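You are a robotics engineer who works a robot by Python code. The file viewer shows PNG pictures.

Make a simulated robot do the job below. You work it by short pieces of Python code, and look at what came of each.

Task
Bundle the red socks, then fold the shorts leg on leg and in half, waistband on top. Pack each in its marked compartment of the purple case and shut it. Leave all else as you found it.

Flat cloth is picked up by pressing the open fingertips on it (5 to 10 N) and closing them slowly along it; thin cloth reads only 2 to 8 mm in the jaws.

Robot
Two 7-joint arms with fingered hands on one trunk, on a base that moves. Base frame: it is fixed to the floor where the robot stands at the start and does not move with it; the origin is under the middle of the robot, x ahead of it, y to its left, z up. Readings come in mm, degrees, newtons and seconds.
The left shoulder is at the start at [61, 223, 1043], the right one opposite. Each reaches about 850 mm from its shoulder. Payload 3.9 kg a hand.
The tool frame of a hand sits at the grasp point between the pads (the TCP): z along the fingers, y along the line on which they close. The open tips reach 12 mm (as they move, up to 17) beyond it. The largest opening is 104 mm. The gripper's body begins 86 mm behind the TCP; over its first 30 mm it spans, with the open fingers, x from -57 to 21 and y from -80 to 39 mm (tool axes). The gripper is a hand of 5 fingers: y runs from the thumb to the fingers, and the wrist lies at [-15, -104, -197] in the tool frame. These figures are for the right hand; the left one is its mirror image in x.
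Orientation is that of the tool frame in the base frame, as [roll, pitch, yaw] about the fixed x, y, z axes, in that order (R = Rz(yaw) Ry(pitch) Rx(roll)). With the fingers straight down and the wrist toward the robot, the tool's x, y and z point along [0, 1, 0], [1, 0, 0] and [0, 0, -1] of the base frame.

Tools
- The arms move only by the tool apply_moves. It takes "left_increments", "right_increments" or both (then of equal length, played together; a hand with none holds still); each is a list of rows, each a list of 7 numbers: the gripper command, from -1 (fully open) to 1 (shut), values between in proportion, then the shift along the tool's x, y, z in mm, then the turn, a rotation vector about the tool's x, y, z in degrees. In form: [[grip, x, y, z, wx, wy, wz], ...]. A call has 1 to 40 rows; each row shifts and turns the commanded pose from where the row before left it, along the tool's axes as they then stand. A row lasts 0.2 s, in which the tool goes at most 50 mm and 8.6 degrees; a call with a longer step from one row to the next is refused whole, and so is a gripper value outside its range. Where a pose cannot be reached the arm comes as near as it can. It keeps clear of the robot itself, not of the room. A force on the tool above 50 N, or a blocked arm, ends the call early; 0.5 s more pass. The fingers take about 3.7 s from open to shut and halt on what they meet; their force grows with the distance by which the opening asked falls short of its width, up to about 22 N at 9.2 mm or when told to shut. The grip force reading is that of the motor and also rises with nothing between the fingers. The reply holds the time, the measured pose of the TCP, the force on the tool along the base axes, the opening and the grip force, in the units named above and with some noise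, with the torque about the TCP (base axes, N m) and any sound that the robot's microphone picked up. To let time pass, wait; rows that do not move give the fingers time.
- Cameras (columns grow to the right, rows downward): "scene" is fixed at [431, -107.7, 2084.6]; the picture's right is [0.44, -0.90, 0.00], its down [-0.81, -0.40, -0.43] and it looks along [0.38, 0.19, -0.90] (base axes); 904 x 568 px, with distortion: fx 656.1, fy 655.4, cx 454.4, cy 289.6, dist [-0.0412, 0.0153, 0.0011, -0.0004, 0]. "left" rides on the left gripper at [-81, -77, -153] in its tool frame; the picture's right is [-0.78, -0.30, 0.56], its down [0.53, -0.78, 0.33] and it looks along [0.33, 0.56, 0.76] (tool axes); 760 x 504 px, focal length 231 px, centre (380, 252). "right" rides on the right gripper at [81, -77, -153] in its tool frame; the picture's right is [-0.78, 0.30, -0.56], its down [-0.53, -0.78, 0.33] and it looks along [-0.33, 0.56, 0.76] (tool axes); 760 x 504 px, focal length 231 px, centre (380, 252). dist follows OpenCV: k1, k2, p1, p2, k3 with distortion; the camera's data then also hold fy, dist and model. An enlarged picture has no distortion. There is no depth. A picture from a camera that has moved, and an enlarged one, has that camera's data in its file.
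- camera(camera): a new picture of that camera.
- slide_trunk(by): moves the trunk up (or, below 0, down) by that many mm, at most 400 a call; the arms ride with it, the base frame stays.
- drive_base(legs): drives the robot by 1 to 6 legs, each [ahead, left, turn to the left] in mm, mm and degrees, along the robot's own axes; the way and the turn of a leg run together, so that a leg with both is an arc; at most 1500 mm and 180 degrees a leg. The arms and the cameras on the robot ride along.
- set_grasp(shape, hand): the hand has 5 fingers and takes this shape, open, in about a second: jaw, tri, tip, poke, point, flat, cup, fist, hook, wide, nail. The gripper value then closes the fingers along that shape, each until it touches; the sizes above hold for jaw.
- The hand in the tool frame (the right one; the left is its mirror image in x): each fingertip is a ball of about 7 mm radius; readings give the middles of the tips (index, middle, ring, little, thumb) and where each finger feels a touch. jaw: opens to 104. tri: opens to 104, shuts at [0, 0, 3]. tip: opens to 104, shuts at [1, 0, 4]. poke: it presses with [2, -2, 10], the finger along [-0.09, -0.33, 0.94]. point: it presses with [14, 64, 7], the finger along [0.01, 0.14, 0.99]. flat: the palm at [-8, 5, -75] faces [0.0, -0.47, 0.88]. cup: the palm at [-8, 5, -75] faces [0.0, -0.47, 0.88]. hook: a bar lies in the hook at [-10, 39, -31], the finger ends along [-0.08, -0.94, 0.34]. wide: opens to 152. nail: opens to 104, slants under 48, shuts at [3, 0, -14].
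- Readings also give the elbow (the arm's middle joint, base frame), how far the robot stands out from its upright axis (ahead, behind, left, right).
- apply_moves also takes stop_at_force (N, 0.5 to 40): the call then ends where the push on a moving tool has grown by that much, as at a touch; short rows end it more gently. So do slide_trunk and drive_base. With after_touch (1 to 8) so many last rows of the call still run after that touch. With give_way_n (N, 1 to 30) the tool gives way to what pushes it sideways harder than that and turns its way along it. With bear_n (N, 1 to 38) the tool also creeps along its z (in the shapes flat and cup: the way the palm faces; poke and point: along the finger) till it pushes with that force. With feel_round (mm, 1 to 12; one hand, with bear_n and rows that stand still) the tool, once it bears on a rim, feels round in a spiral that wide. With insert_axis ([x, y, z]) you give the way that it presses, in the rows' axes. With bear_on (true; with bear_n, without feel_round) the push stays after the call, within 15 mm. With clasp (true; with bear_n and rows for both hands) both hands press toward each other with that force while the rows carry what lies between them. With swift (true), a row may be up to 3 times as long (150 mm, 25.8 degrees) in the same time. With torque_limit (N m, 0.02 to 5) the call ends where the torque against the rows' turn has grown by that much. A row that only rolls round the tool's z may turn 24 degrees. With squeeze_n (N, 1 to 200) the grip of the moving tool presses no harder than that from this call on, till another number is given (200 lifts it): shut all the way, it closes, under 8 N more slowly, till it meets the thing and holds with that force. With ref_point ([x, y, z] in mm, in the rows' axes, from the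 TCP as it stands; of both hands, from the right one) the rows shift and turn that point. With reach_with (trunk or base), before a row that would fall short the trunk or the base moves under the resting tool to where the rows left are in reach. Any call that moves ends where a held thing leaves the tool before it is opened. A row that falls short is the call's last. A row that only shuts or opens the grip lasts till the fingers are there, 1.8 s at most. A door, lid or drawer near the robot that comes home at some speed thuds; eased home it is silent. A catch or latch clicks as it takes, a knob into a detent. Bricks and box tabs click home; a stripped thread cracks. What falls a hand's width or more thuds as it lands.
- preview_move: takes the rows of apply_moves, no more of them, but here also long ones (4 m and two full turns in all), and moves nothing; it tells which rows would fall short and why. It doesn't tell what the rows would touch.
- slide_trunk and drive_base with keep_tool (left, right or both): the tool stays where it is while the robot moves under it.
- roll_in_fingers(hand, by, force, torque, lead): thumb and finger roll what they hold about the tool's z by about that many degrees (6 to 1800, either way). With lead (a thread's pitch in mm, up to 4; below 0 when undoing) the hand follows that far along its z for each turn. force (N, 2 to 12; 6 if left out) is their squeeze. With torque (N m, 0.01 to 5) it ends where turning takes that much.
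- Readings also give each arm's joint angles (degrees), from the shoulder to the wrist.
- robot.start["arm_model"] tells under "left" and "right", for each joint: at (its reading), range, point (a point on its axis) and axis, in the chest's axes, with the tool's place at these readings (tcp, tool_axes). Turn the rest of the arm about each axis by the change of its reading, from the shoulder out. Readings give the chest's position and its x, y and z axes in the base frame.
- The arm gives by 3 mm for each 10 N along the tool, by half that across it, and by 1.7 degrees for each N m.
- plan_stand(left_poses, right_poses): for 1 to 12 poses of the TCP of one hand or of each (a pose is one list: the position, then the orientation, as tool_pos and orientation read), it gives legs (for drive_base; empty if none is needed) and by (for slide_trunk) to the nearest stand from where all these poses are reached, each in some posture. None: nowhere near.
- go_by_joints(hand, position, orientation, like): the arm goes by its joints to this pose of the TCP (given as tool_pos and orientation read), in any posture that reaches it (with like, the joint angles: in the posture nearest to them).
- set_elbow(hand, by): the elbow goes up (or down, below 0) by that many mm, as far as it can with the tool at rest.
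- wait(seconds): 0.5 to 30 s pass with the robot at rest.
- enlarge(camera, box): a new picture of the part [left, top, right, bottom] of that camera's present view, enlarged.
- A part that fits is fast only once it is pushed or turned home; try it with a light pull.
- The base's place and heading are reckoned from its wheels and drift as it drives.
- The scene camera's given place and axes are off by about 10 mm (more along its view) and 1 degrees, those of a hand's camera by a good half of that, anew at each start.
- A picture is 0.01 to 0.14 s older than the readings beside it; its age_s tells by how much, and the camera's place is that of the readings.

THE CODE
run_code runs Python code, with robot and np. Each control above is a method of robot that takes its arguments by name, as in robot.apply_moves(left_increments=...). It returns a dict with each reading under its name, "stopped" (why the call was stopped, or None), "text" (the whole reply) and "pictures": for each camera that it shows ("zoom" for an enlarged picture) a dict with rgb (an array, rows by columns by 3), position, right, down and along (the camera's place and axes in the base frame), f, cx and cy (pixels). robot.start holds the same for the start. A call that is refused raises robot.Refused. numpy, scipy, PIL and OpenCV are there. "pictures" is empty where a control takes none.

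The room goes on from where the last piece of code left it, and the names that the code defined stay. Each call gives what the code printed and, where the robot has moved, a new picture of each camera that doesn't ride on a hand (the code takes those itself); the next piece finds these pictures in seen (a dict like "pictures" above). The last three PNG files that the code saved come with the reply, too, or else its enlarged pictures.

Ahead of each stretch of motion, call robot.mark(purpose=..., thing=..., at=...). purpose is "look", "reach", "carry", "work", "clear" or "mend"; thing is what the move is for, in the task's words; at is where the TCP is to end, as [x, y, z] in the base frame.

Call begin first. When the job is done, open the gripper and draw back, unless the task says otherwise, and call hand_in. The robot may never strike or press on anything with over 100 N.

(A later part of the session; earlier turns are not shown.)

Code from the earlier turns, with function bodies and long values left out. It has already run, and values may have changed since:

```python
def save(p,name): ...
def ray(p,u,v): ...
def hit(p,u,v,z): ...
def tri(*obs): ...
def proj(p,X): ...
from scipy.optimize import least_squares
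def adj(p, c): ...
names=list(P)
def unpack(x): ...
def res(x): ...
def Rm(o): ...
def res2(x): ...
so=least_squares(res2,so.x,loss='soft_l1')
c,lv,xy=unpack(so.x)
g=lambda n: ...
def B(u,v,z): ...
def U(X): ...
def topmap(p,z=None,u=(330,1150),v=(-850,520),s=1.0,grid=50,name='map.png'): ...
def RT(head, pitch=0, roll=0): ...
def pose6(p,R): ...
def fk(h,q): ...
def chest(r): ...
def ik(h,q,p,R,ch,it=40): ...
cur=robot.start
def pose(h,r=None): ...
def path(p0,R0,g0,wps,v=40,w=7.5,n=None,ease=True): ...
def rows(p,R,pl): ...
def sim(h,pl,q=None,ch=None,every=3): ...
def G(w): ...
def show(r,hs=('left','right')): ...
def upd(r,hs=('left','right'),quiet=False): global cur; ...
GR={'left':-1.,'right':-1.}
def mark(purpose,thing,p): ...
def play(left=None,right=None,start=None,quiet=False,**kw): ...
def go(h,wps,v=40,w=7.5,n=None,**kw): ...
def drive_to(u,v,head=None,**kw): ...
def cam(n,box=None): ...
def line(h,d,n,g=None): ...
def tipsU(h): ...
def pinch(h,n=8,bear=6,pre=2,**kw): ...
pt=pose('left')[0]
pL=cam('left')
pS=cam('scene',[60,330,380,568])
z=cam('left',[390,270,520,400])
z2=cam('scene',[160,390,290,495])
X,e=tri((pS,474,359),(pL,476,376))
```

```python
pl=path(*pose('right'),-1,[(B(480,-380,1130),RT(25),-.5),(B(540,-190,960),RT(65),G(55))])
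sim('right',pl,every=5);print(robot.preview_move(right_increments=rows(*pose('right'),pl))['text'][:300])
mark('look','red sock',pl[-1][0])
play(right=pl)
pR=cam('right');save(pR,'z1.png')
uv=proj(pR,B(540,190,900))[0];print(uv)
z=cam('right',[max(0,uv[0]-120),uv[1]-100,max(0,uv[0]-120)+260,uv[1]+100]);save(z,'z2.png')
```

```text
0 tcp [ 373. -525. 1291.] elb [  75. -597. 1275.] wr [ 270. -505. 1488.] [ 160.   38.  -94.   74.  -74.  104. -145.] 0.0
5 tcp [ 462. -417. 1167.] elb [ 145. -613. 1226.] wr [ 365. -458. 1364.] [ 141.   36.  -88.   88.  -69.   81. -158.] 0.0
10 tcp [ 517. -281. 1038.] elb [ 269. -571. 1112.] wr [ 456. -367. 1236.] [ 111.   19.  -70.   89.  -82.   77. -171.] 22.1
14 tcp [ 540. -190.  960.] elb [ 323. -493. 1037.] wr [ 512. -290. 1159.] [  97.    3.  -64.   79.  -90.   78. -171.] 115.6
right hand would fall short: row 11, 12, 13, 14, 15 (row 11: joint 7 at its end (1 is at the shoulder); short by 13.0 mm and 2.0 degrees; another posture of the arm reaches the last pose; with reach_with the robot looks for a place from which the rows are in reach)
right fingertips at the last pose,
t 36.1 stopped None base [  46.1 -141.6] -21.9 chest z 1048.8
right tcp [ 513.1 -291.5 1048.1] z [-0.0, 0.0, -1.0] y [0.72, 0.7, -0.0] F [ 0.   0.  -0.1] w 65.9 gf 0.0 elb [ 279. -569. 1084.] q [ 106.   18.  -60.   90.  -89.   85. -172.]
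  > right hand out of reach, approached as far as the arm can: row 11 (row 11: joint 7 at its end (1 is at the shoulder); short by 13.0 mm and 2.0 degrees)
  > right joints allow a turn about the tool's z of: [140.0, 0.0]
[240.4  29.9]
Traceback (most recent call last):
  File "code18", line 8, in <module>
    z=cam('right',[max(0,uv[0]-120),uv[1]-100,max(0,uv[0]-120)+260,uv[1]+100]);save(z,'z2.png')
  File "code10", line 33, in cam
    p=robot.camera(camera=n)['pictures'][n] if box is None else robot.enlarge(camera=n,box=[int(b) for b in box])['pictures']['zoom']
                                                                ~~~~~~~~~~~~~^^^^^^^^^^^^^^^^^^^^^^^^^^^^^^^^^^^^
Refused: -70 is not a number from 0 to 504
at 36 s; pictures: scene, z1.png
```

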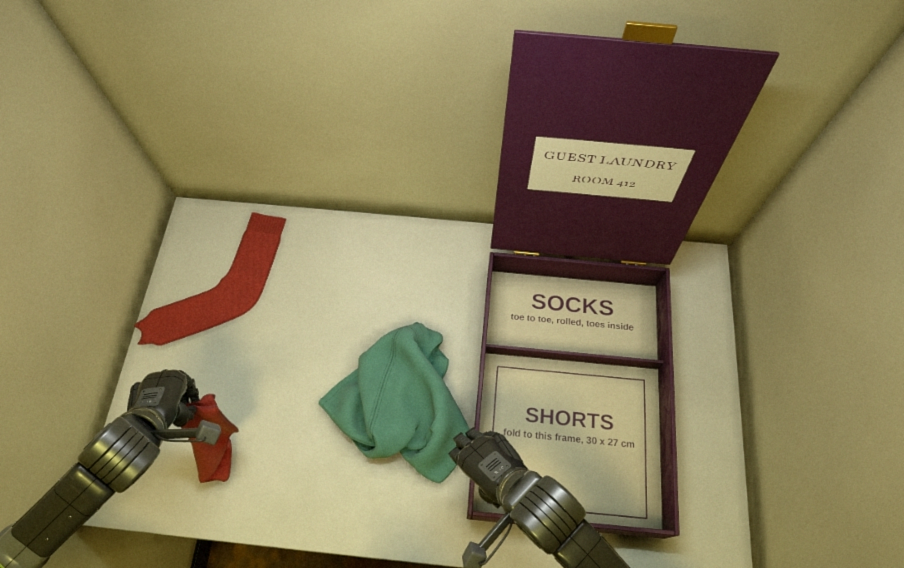

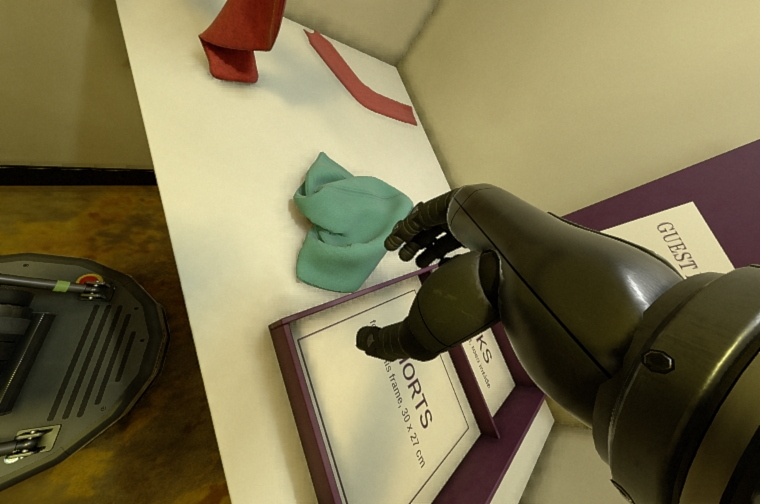

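```python
GR['right']=G(66)
def cam(n,box=None):
    if box is not None:
        W,H=(904,568) if n=='scene' else (760,504)
        box=[int(np.clip(b,0,m)) for b,m in zip(box,(W,H,W,H))]
    p=robot.camera(camera=n)['pictures'][n] if box is None else robot.enlarge(camera=n,box=box)['pictures']['zoom']
    return adj(p,c[n[0]])
z=cam('right',[165,0,315,100]);save(z,'z2.png')
```

```text
at 36 s; pictures: z2.png
```

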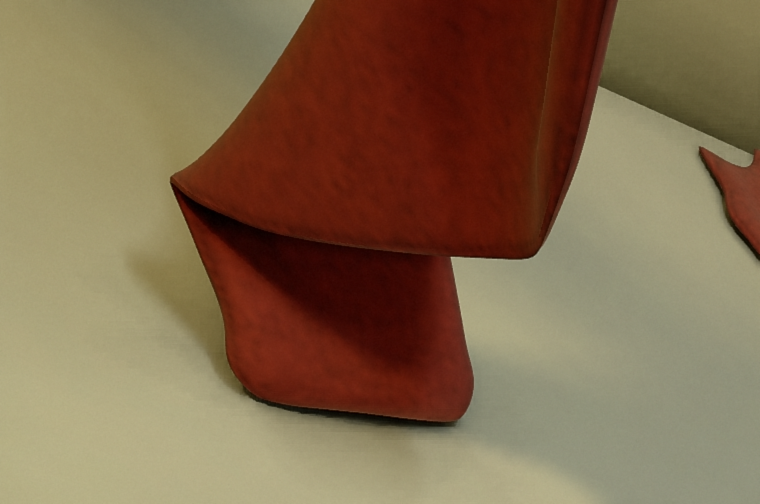

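```python
_play=play
def play(left=None,right=None,start=None,quiet=False,check=True,**kw):
    if check and not any(k in kw for k in('reach_with',)):
        a={h+'_increments':rows(*((start or {}).get(h) or pose(h)),pl) for h,pl in(('left',left),('right',right)) if pl is not None}
        t=robot.preview_move(**a)['text']
        if 'fall short' in t: raise RuntimeError(t.split('\nleft fingertips')[0].split('\nright fingertips')[0])
    return _play(left,right,start,quiet,**kw)
def pv(h,pl):
    t=robot.preview_move(**{h+'_increments':rows(*pose(h),pl)})['text'];print(t.split('\n'+h+' fingertips')[0])
mark('mend','near red sock',B(486,190,1162))
pl=path(*pose('left'),1,[(B(545,180,1150),RT(30,5),1),(B(486,190,1162),RT(65,10),1)],v=16,w=4)
pv('left',pl)
play(left=pl)
pL=cam('left');save(pL,'z1.png')
z=cam('right',[110,0,320,140]);save(z,'z2.png')
```

```text
every row is in reach
t 40.0 stopped None base [  46.1 -141.6] -21.9 chest z 1049.8
left tcp [ 486.6  189.6 1163.1] z [0.07, 0.16, -0.98] y [0.41, 0.9, 0.18] F [ 0.6  0.5 -0.8] w 5.8 gf 21.8 elb [ 188.  264. 1284.] q [  33.  140.    7.  114.  100. -109.   97.]
  > left joints allow a turn about the tool's z of: [180.0, -20.0]
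at 40 s; pictures: scene, z1.png, z2.png
```

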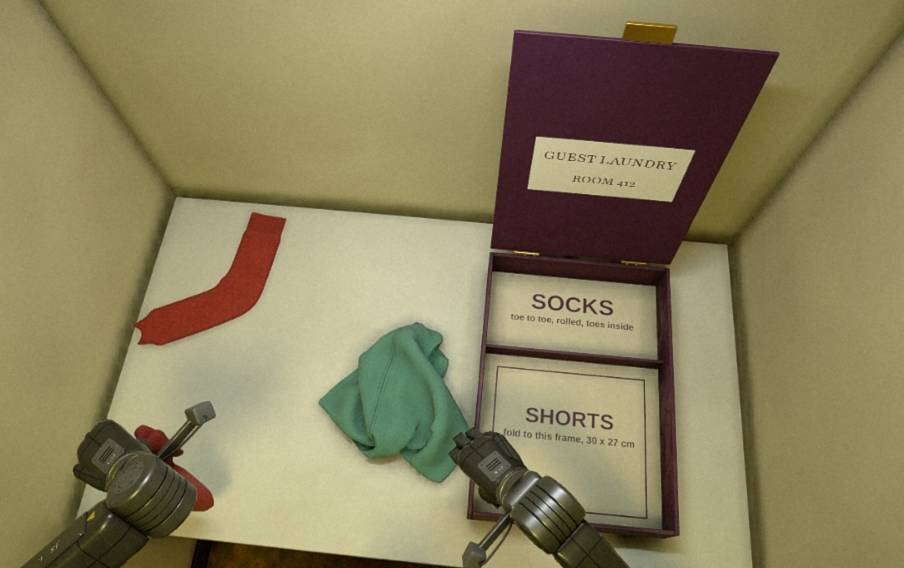

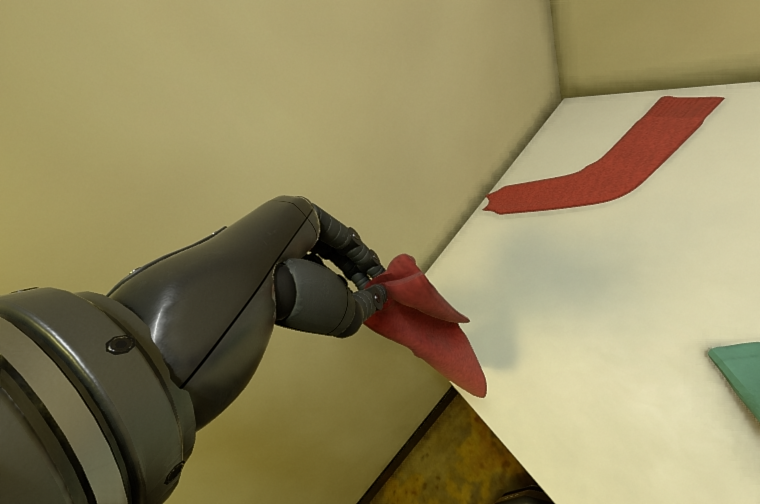

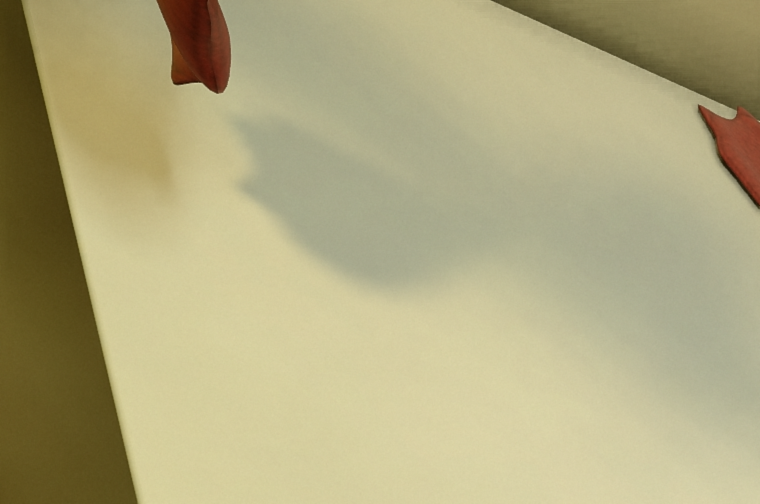

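```python
for uv in((175,82),(218,92)):
    o,d=ray(z,*uv);o=U(o);d=U(d)
    print([ (o+d*(vv-o[1])/d[1]).round() for vv in(150,190,230)])
mark('carry','near red sock',B(777,218,815))
pl=path(*pose('left'),1,[(B(450,190,1142),RT(65,10),1),(B(490,180,1115),RT(63,10),1),(B(551,162,1082),RT(58,8),1),(B(658,166,990),RT(48,4),1),(B(740,193,890),RT(38,0),1)],v=18,w=4)
pv('left',pl);print(len(pl))
play(left=pl)
pL=cam('left');save(pL,'z1.png')
z=cam('right',[130,0,400,180]);save(z,'z2.png')
```

```text
[array([433., 150., 896.]), array([435., 190., 869.]), array([438., 230., 841.])]
[array([445., 150., 898.]), array([449., 190., 870.]), array([452., 230., 843.])]
every row is in reach
27
t 46.8 stopped None base [  46.1 -141.6] -21.9 chest z 1049.8
left tcp [738.8 190.8 891.2] z [0.0, 0.0, -1.0] y [0.79, 0.61, 0.0] F [-0.2  0.3  0.1] w 5.8 gf 22.0 elb [ 384.  262. 1183.] q [-19. 121.  12.  91.  78. -60.  84.]
  > left joints allow a turn about the tool's z of: [130.0, -100.0]
at 47 s; pictures: scene, z1.png, z2.png
```

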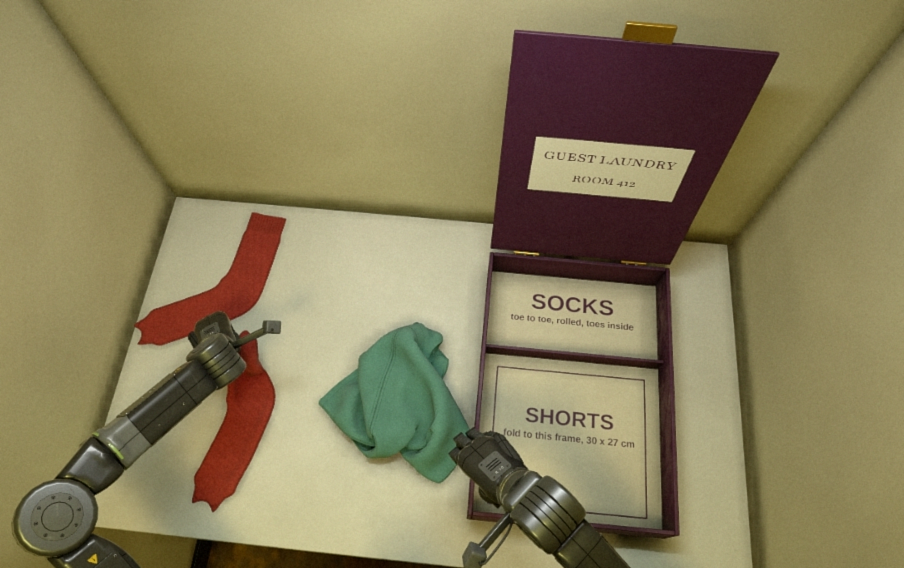

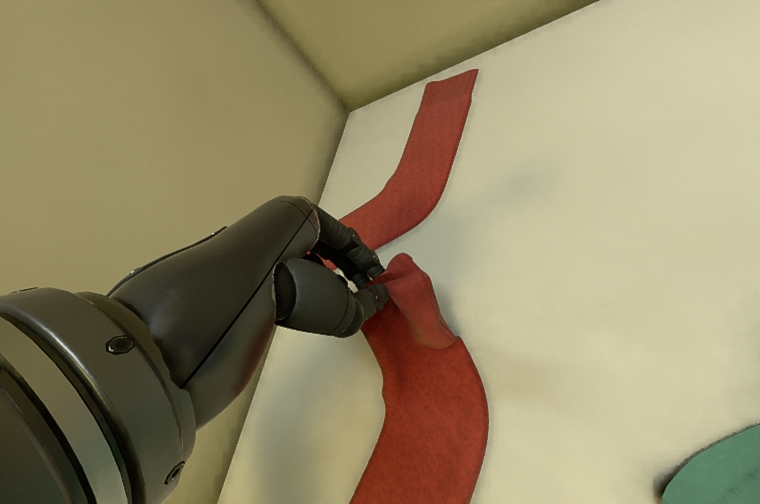

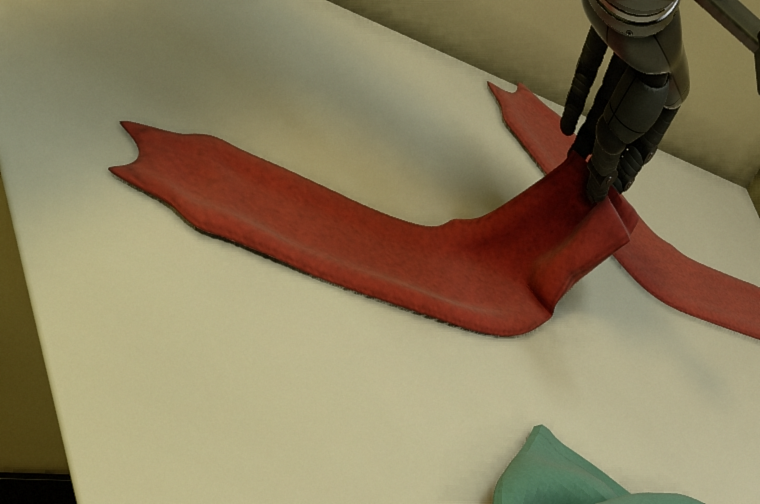

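```python
def res3(x):
    return np.r_[res2(x),(x[18]-800)/.5]
so=least_squares(res3,so.x,loss='soft_l1');c,lv,xy=unpack(so.x);g=lambda n:xy[names.index(n)]
print(c,lv)
for n in names: print(n,U([*g(n),0])[:2])
pS=cam('scene',[90,190,400,540])
topmap(pS,z=803,u=(380,1120),v=(-50,480),s=1.3,name='z1.png')
topmap(cam('left'),z=803,u=(380,1120),v=(-50,480),s=1.3,name='z2.png');
```

```text
{'s': array([ 7.1, -1.4, -2.7, -0.9, -0.1, -1. ]), 'l': array([-6.6,  2.9,  3.5,  0.4, -0.1,  0.4]), 'r': array([ 1.4,  4.8,  9.2,  0.1, -0.1, -0.1])} {'tab': np.float64(800.0205767274549), 'floor': np.float64(807.5119658604591), 'top': np.float64(886.1977194971224)}
fFL [ 777.5 -321.3]
fFR [ 778.1 -620.5]
fNR [ 509.2 -620.6]
fNL [ 508.3 -321.4]
iFR [ 992.3 -648.9]
tNL [ 476.3 -285.6]
tNR [ 476.7 -654.1]
tFL [ 995.9 -286.1]
tFR [ 996.2 -654.5]
bNL [ 477.5 -285.4]
TFR [1114.3 -817.2]
TNL [399.8 443.6]
tip [669.1  29.3]
at 47 s; pictures: z1.png, z2.png
```

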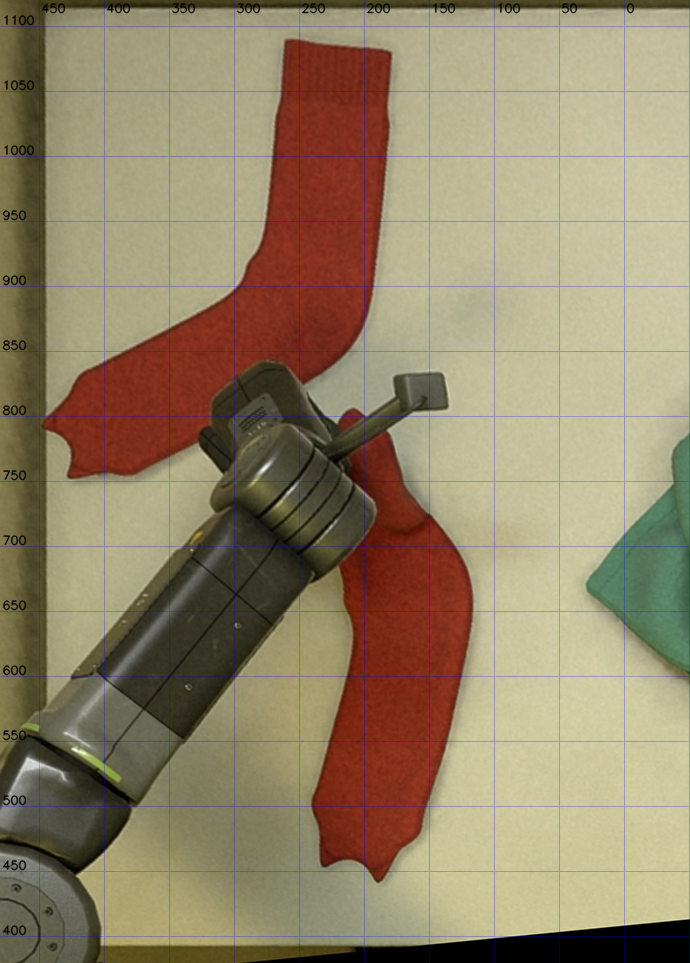

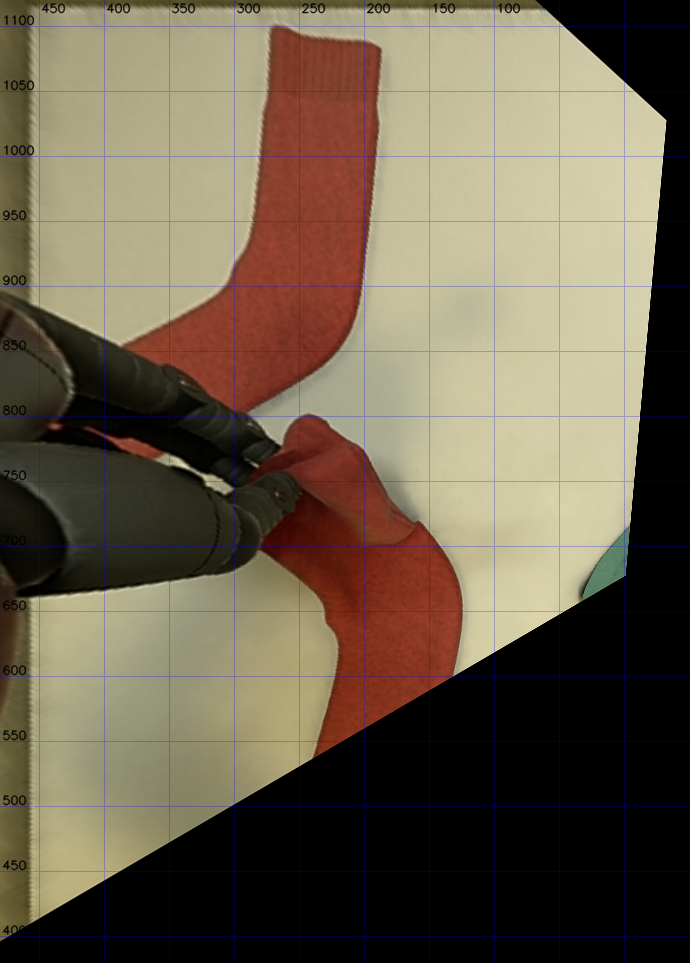

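```python
mark('carry','near red sock',B(795,190,815))
pl=path(*pose('left'),1,[(B(700,150,965),RT(38),1),(B(702,125,965),RT(34),1),(B(765,160,885),RT(30),1)],v=18,w=4)
play(left=pl)
pS=cam('scene',[90,280,400,540])
topmap(pS,z=803,u=(380,950),v=(-50,480),s=1.5,name='z1.png')
z=cam('right',[130,0,400,180]);save(z,'z2.png')
```

```text
t 50.1 stopped None base [  46.1 -141.6] -21.9 chest z 1049.8
left tcp [765.2 160.1 884.6] z [0.0, -0.0, -1.0] y [0.86, 0.5, -0.0] F [ 0.1 -0.3 -0.2] w 5.8 gf 21.6 elb [ 404.  243. 1181.] q [-27. 124.  17.  86.  81. -55.  78.]
  > left joints allow a turn about the tool's z of: [110.0, -90.0]
at 50 s; pictures: scene, z1.png, z2.png
```

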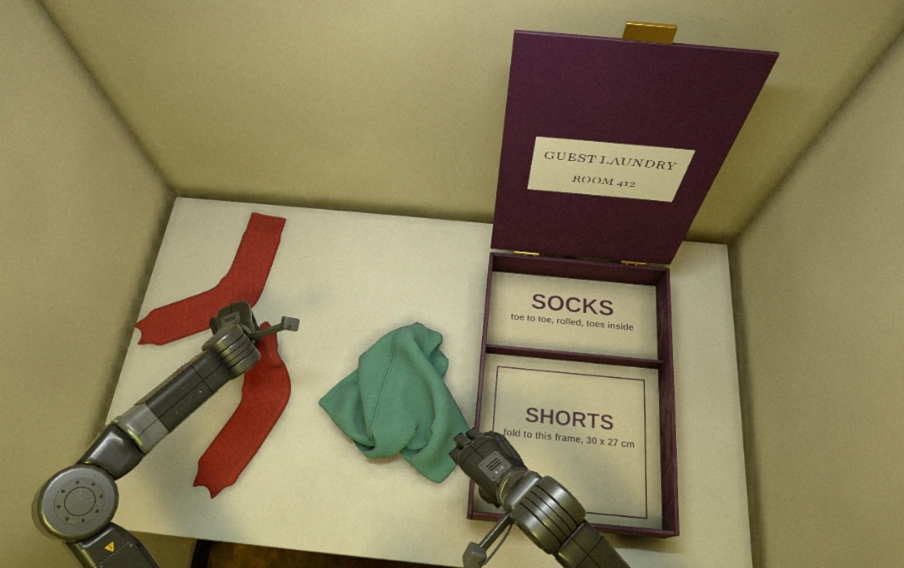

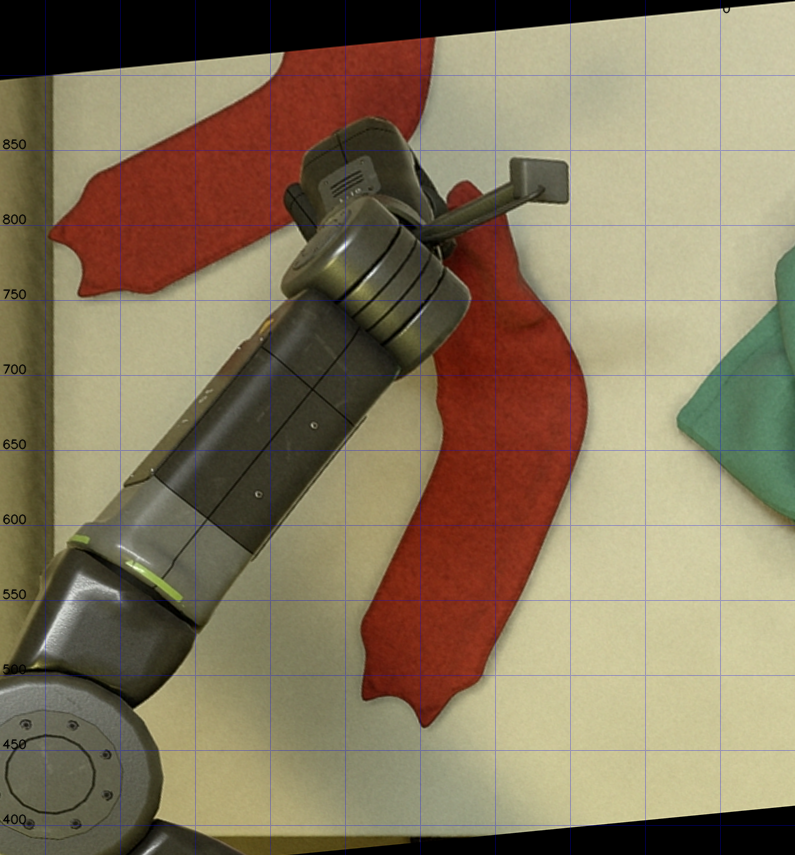

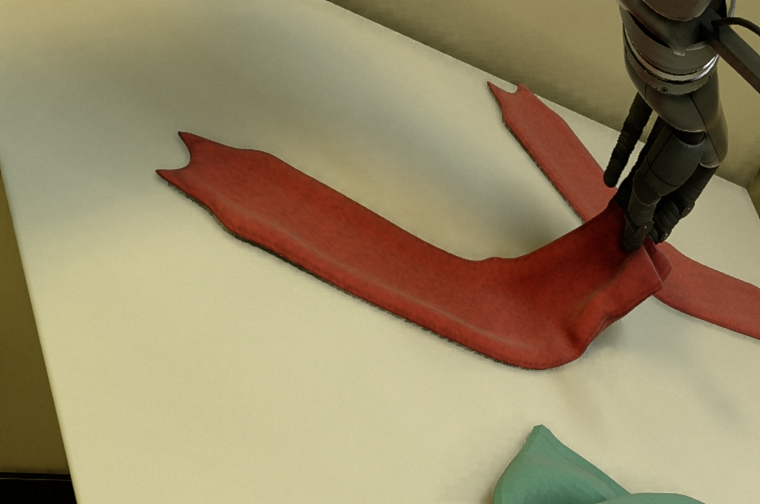

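```python
def D(h): return B(np.cos(np.radians(h)),np.sin(np.radians(h)),0)
pe=B(790,199,815)
mark('carry','near red sock',pe)
go('left',[(B(783,188,840),RT(32),1),(pe,RT(32),1)],v=14)
mark('clear','near red sock',pe+D(32)*24+[0,0,70])
pl=[(pe+D(32)*24*(i+1)/8,RT(32),1+(G(52)-1)*(i+1)/8) for i in range(8)]
pl+=path(pl[-1][0],RT(32),G(52),[(pl[-1][0]+[0,0,25],RT(32),G(52)),(B(830,200,900),RT(15),G(50))],v=20)
play(left=pl)
pS=cam('scene',[90,280,400,540])
topmap(pS,z=803,u=(380,950),v=(-50,480),s=1.5,name='z1.png')
z=cam('right',[130,0,400,180]);save(z,'z2.png')
```

```text
t 52.4 stopped None base [  46.1 -141.6] -21.9 chest z 1049.9
left tcp [790.4 199.3 815.2] z [-0.0, 0.0, -1.0] y [0.85, 0.53, -0.0] F [-0.7 -0.1  0.9] w 5.8 gf 21.9 elb [ 430.  234. 1147.] q [-40. 123.  18.  76.  81. -46.  77.]
  > left joints allow a turn about the tool's z of: [90.0, -70.0]
t 55.8 stopped None base [  46.1 -141.6] -21.9 chest z 1049.8
left tcp [830.  199.7 899.8] z [0.0, 0.0, -1.0] y [0.97, 0.26, 0.0] F [-0.1  0.   0. ] w 50.6 gf 0.0 elb [ 427.  236. 1149.] q [-39. 122.  29.  63.  97. -47.  39.]
  > left joints allow a turn about the tool's z of: [60.0, -70.0]
at 56 s; pictures: scene, z1.png, z2.png
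```

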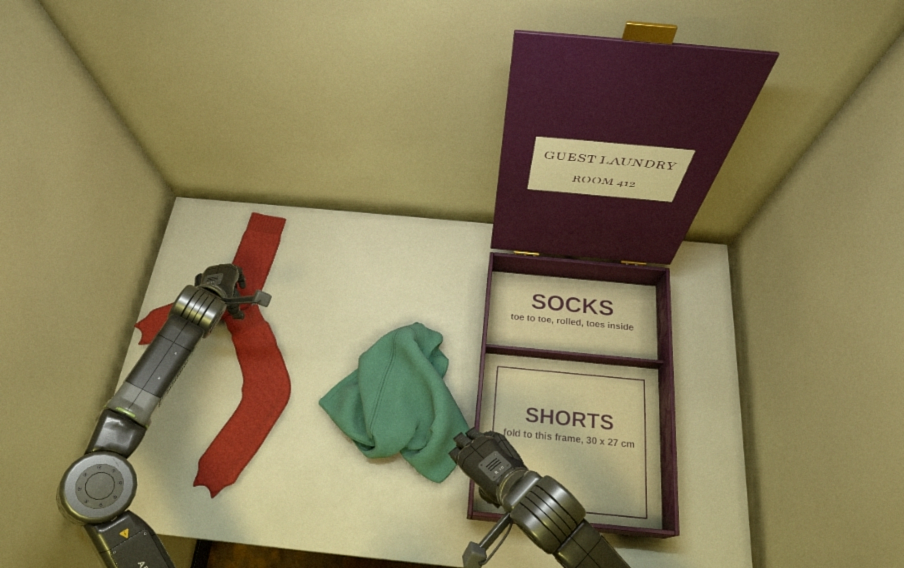

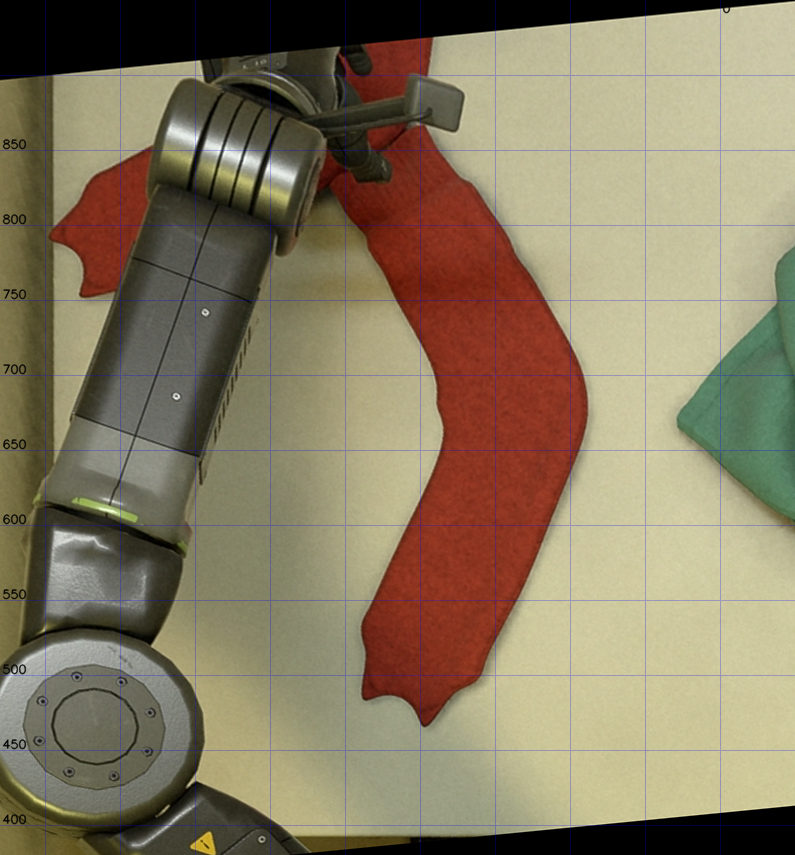

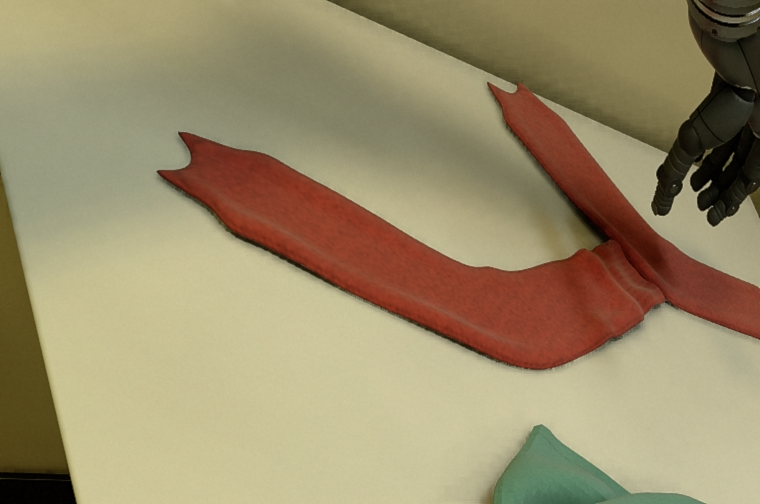

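```python
mark('reach','far red sock',B(1045,226,815))
drive_to(228,-140)
pL=cam('left');save(pL,'z1.png')
topmap(pL,z=803,u=(780,1150),v=(50,480),s=2,name='z2.png');
print(cur['stands out'])
```

```text
t 58.0 stopped None base [ 226.  -139.4] -22.0 chest z 1049.9
left tcp [1008.7  206.9  901. ] z [0.0, -0.0, -1.0] y [0.97, 0.26, 0.0] F [-0.4  0.1  0. ] w 50.6 gf 0.1 elb [ 605.  243. 1150.] q [-39. 122.  29.  63.  97. -47.  39.]
right tcp [ 693.1 -285.3 1048.7] z [-0.0, 0.0, -1.0] y [0.72, 0.7, 0.0] F [-0.1 -0.1  0.1] w 65.9 gf 0.0 elb [ 459. -564. 1085.] q [ 106.   18.  -60.   90.  -89.   85. -172.]
[650.0, 430.0, 680.0, 380.0]
at 58 s; pictures: scene, z1.png, z2.png
```

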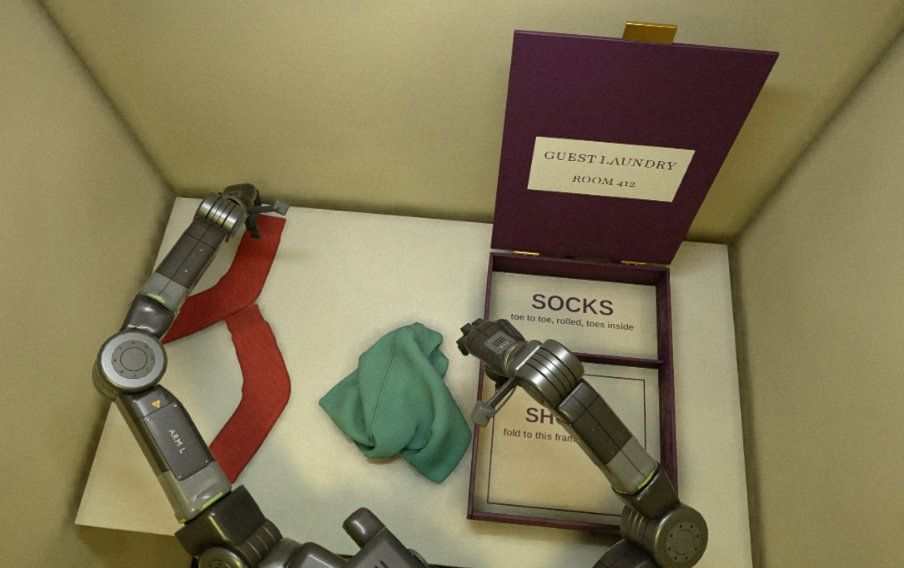

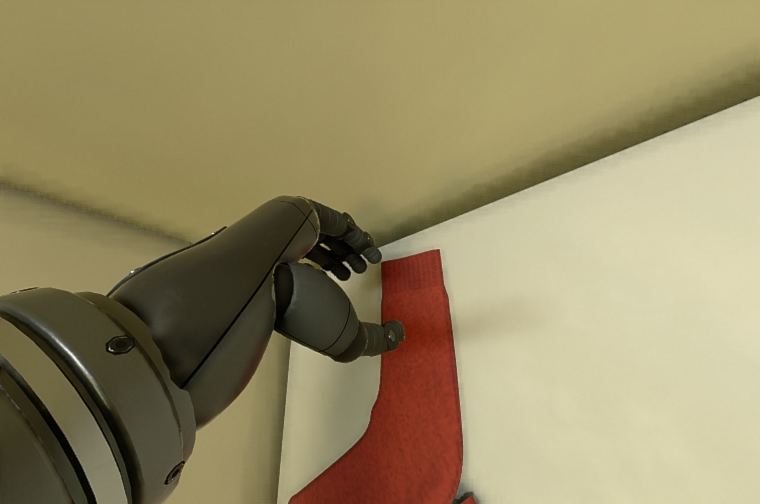

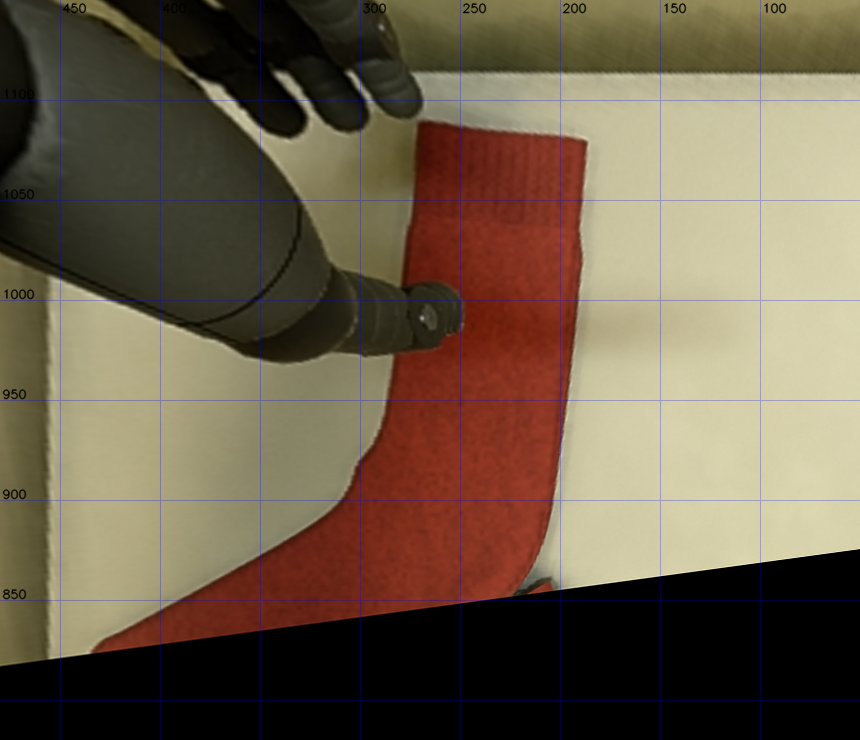

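```python
go('left',[(B(1040,229,850),RT(-4),G(50)),(B(1044,233,822),RT(-6),G(50))],v=22)
play(left=line('left',[0,0,-15],5),stop_at_force=3)
pinch('left')
mark('carry','far red sock',B(1020,236,890))
go('left',[(B(1040,234,840),RT(-6),1),(B(1015,238,900),RT(-6),1)],v=18)
pL=cam('left');save(pL,'z2.png')
```

```text
t 60.1 stopped None base [ 226.  -139.4] -22.0 chest z 1049.8
left tcp [1045.   233.5  821.4] z [0.0, -0.0, -1.0] y [0.99, -0.1, 0.0] F [-0.3  0.   0. ] w 50.6 gf 0.1 elb [ 644.  215. 1078.] q [-66. 125.  43.  36. 134. -41. -16.]
  > left joints allow a turn about the tool's z of: [0.0, -60.0]
t 61.6 stopped stopped in row 5 (left hand): the force on the tool changed by as much as was asked; the commanded pose now lies on the row's line, as far along as the tool got base [ 226.  -139.4] -22.0 chest z 1049.9
left tcp [1044.9  233.2  814.2] z [0.0, -0.0, -1.0] y [0.99, -0.1, 0.0] F [ 0.  -0.2  1.3] w 50.2 gf 0.1 elb [ 647.  211. 1079.] q [-65. 126.  38.  35. 140. -39. -18.]
  > left joints allow a turn about the tool's z of: [0.0, -60.0]
  > stopped in row 5 (left hand): the force on the tool changed by as much as was asked; the commanded pose now lies on the row's line, as far along as the tool got
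t 65.8 stopped None base [ 226.  -139.5] -22.0 chest z 1049.9
left tcp [1045.7  233.6  813.1] z [0.01, -0.0, -1.0] y [1.0, -0.1, 0.01] F [-0.7 -0.1  6.8] w 9.6 gf 22.3 elb [ 648.  211. 1076.] q [-66. 126.  38.  35. 141. -39. -19.]
  > left_mean force: [0.17, 0.02, 5.45]
  > right_mean force: [-0.19, -0.01, -0.01]
  > left joints allow a turn about the tool's z of: [0.0, -60.0]
t 67.8 stopped None base [ 226.  -139.4] -22.0 chest z 1049.9
left tcp [1014.4  237.8  896.1] z [-0.01, 0.01, -1.0] y [0.99, -0.11, -0.01] F [-0.4 -0.  -0.4] w 1.6 gf 22.3 elb [ 611.  245. 1134.] q [-44. 121.  29.  50. 128. -44.  -9.]
  > left joints allow a turn about the tool's z of: [20.0, -90.0]
at 68 s; pictures: scene, z2.png
```

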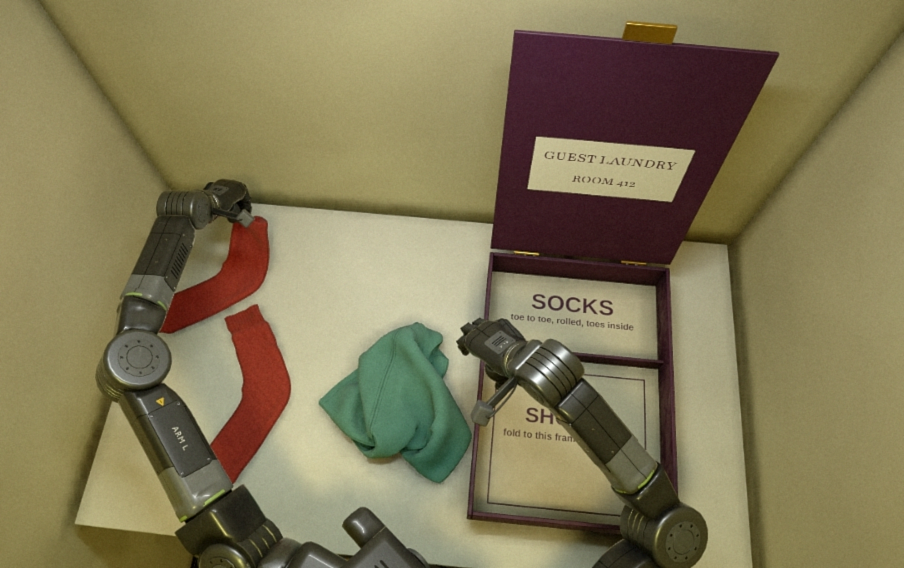

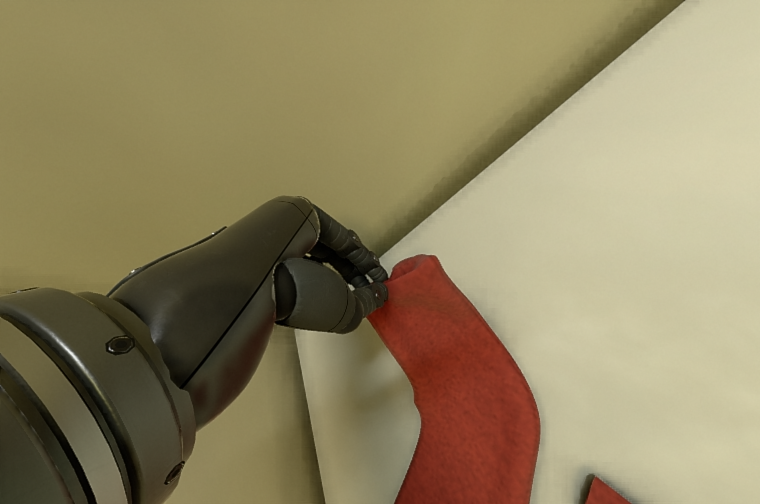

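```python
mark('carry','far red sock',B(500,200,1165))
go('left',[(B(975,245,1030),RT(5,4),1),(B(930,230,1180),RT(25,10),1)],v=28,w=5)
drive_to(46,-141)
pl=path(*pose('left'),1,[(B(620,205,1180),RT(48,10),1),(B(500,198,1163),RT(62,10),1)],v=22,w=4)
play(left=pl)
z=cam('right',[110,0,320,140]);save(z,'z2.png')
pL=cam('left');save(pL,'z1.png')
```

```text
t 71.0 stopped None base [ 226.  -139.4] -22.0 chest z 1049.9
left tcp [ 930.1  230.2 1180.4] z [0.15, 0.07, -0.99] y [0.89, 0.42, 0.17] F [ 0.1  0.1 -0.8] w 1.6 gf 21.9 elb [ 511.  230. 1274.] q [ -1. 136.  11.  65. 105. -66.  39.]
  > left joints allow a turn about the tool's z of: [70.0, -70.0]
t 73.2 stopped None base [  43.1 -141.9] -21.5 chest z 1049.8
left tcp [ 750.9  231.7 1179.7] z [0.15, 0.07, -0.99] y [0.89, 0.42, 0.17] F [ 0.3 -0.1 -0.8] w 1.6 gf 22.4 elb [ 330.  229. 1273.] q [ -1. 136.  11.  65. 105. -66.  39.]
right tcp [ 517.4 -285.4 1047.8] z [-0.0, 0.0, -1.0] y [0.71, 0.7, -0.0] F [-0.2  0.1  0. ] w 65.9 gf 0.1 elb [ 284. -565. 1085.] q [ 106.   18.  -60.   90.  -89.   85. -172.]
t 76.7 stopped None base [  43.1 -141.9] -21.5 chest z 1049.4
left tcp [ 498.9  198.  1163. ] z [0.08, 0.15, -0.99] y [0.46, 0.87, 0.17] F [ 0.1  0.6 -0.4] w 1.6 gf 22.0 elb [ 197.  278. 1274.] q [  33.  137.    8.  113.   97. -108.   94.]
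  > left joints allow a turn about the tool's z of: [180.0, -30.0]
at 77 s; pictures: scene, z2.png, z1.png
```

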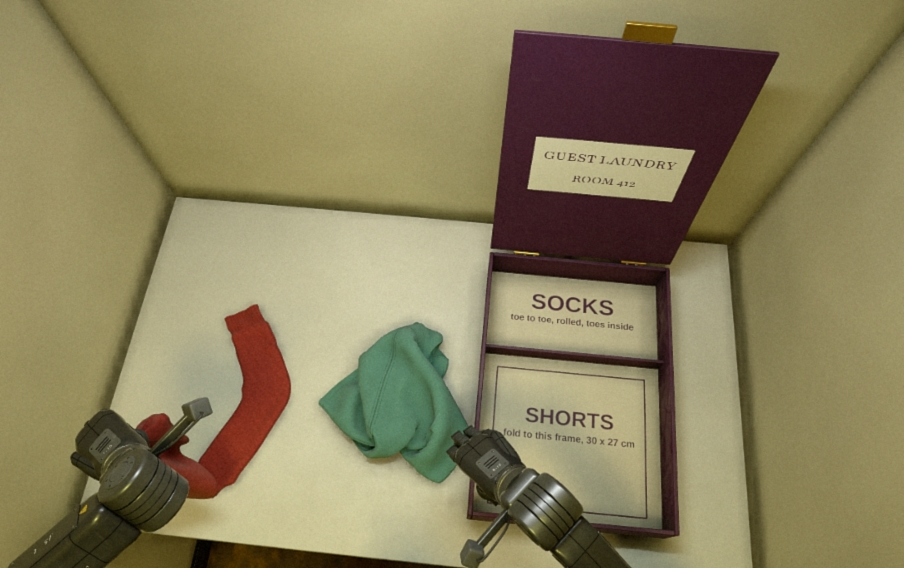

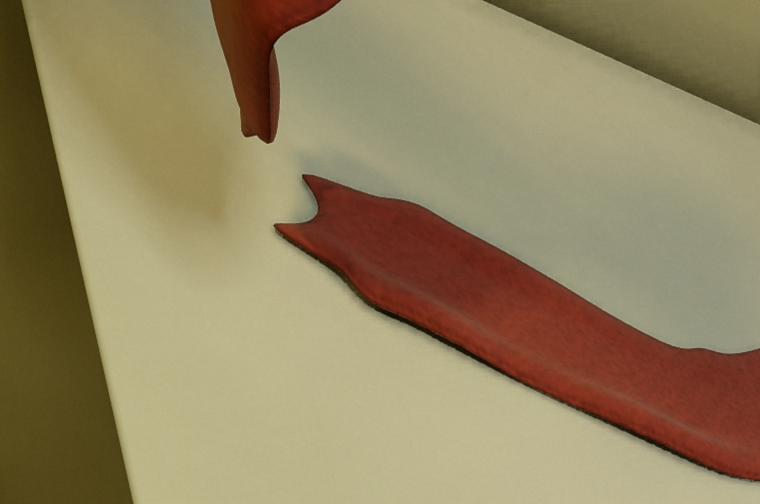

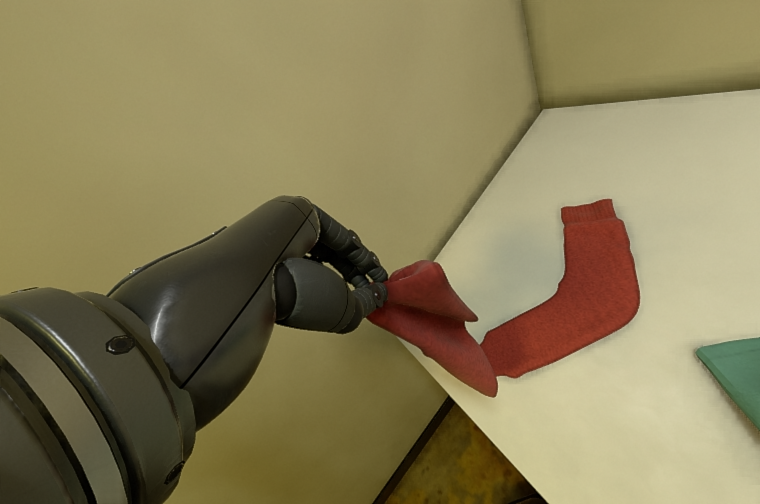

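```python
z=cam('right',[110,0,320,140]);save(z,'z3.png')
for uv in((245,136),(270,142)):
    o,d=ray(z,*uv);o=U(o);d=U(d)
    print([ (o+d*(vv-o[1])/d[1]).round() for vv in(170,200,230)])
print(U(hit(z,304,176,803)),U(hit(z,275,226,803)))
mark('carry','far red sock',B(660,145,1000))
pl=path(*pose('left'),1,[(B(478,206,1148),RT(60,10),1),(B(512,192,1120),RT(57,10),1),(B(570,165,1082),RT(50,8),1),(B(640,148,1020),RT(43,5),1)],v=16,w=4)
play(left=pl)
z=cam('right',[110,0,350,160]);save(z,'z2.png')
pL=cam('left');save(pL,'z1.png')
```

```text
[array([454., 170., 871.]), array([457., 200., 849.]), array([460., 230., 828.])]
[array([462., 170., 871.]), array([466., 200., 850.]), array([469., 230., 829.])]
[483.8 249.2 803. ] [465.6 209.3 803. ]
t 83.1 stopped None base [  43.1 -141.9] -21.5 chest z 1049.4
left tcp [ 640.5  147.9 1020.3] z [0.06, 0.06, -1.0] y [0.73, 0.67, 0.09] F [ 0.1  0.2 -0.4] w 1.6 gf 22.1 elb [ 313.  277. 1238.] q [  6. 126.  11. 111.  83. -83.  93.]
  > left joints allow a turn about the tool's z of: [210.0, -110.0]
at 83 s; pictures: scene, z3.png, z2.png, z1.png
```

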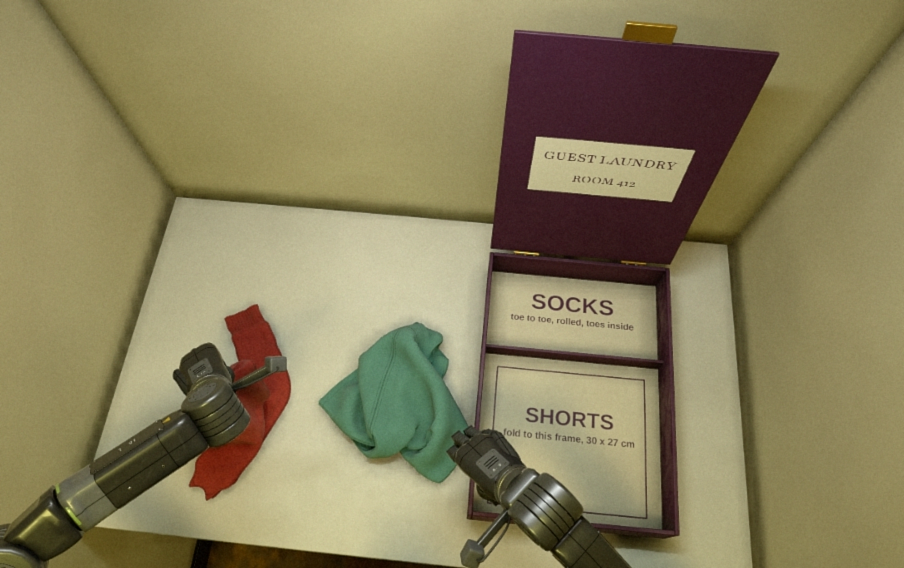

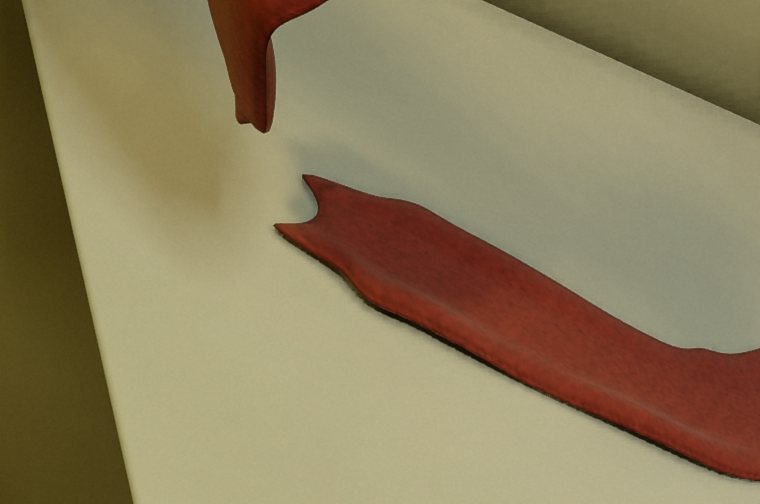

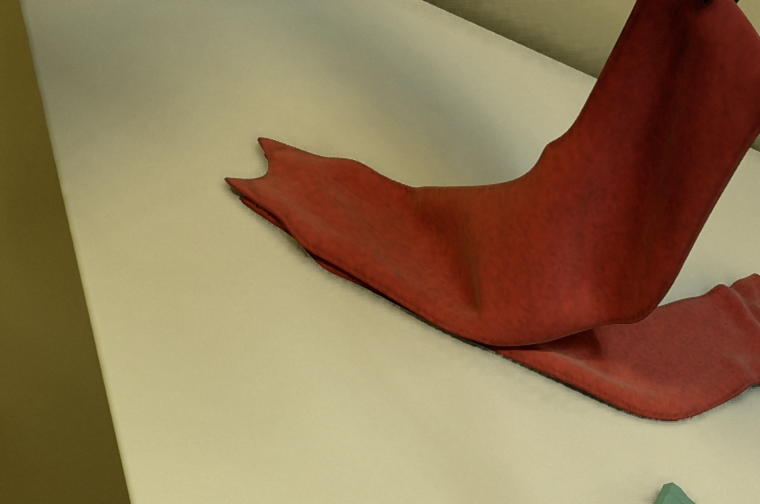

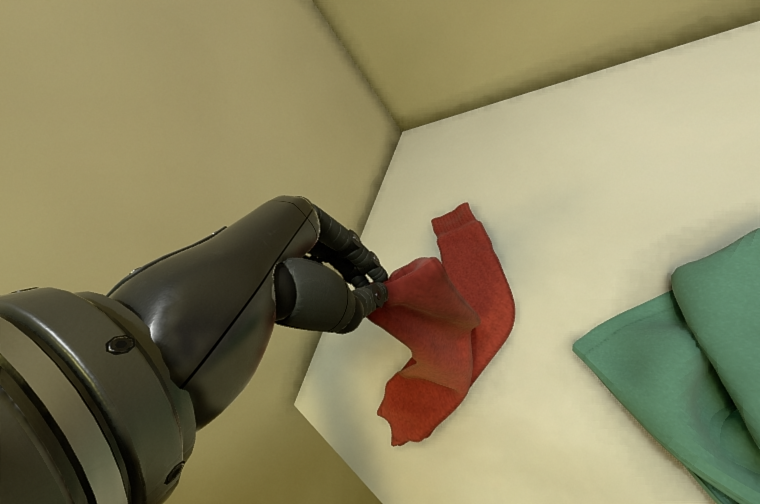

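```python
mark('carry','far red sock',B(788,200,818))
pl=path(*pose('left'),1,[(B(700,143,962),RT(37,2),1),(B(760,168,885),RT(32),1),(B(778,188,850),RT(32),1)],v=16,w=4)
play(left=pl)
z=cam('right',[140,0,400,173]);save(z,'z2.png')
pL=cam('left');save(pL,'z1.png')
```

```text
t 86.9 stopped None base [  43.1 -141.9] -21.5 chest z 1049.4
left tcp [777.6 189.  849.6] z [-0.0, 0.0, -1.0] y [0.85, 0.53, 0.0] F [-0.3  0.  -0.3] w 1.6 gf 22.5 elb [ 417.  245. 1164.] q [-33. 123.  18.  82.  80. -51.  79.]
  > left joints allow a turn about the tool's z of: [100.0, -80.0]
at 87 s; pictures: scene, z2.png, z1.png
```

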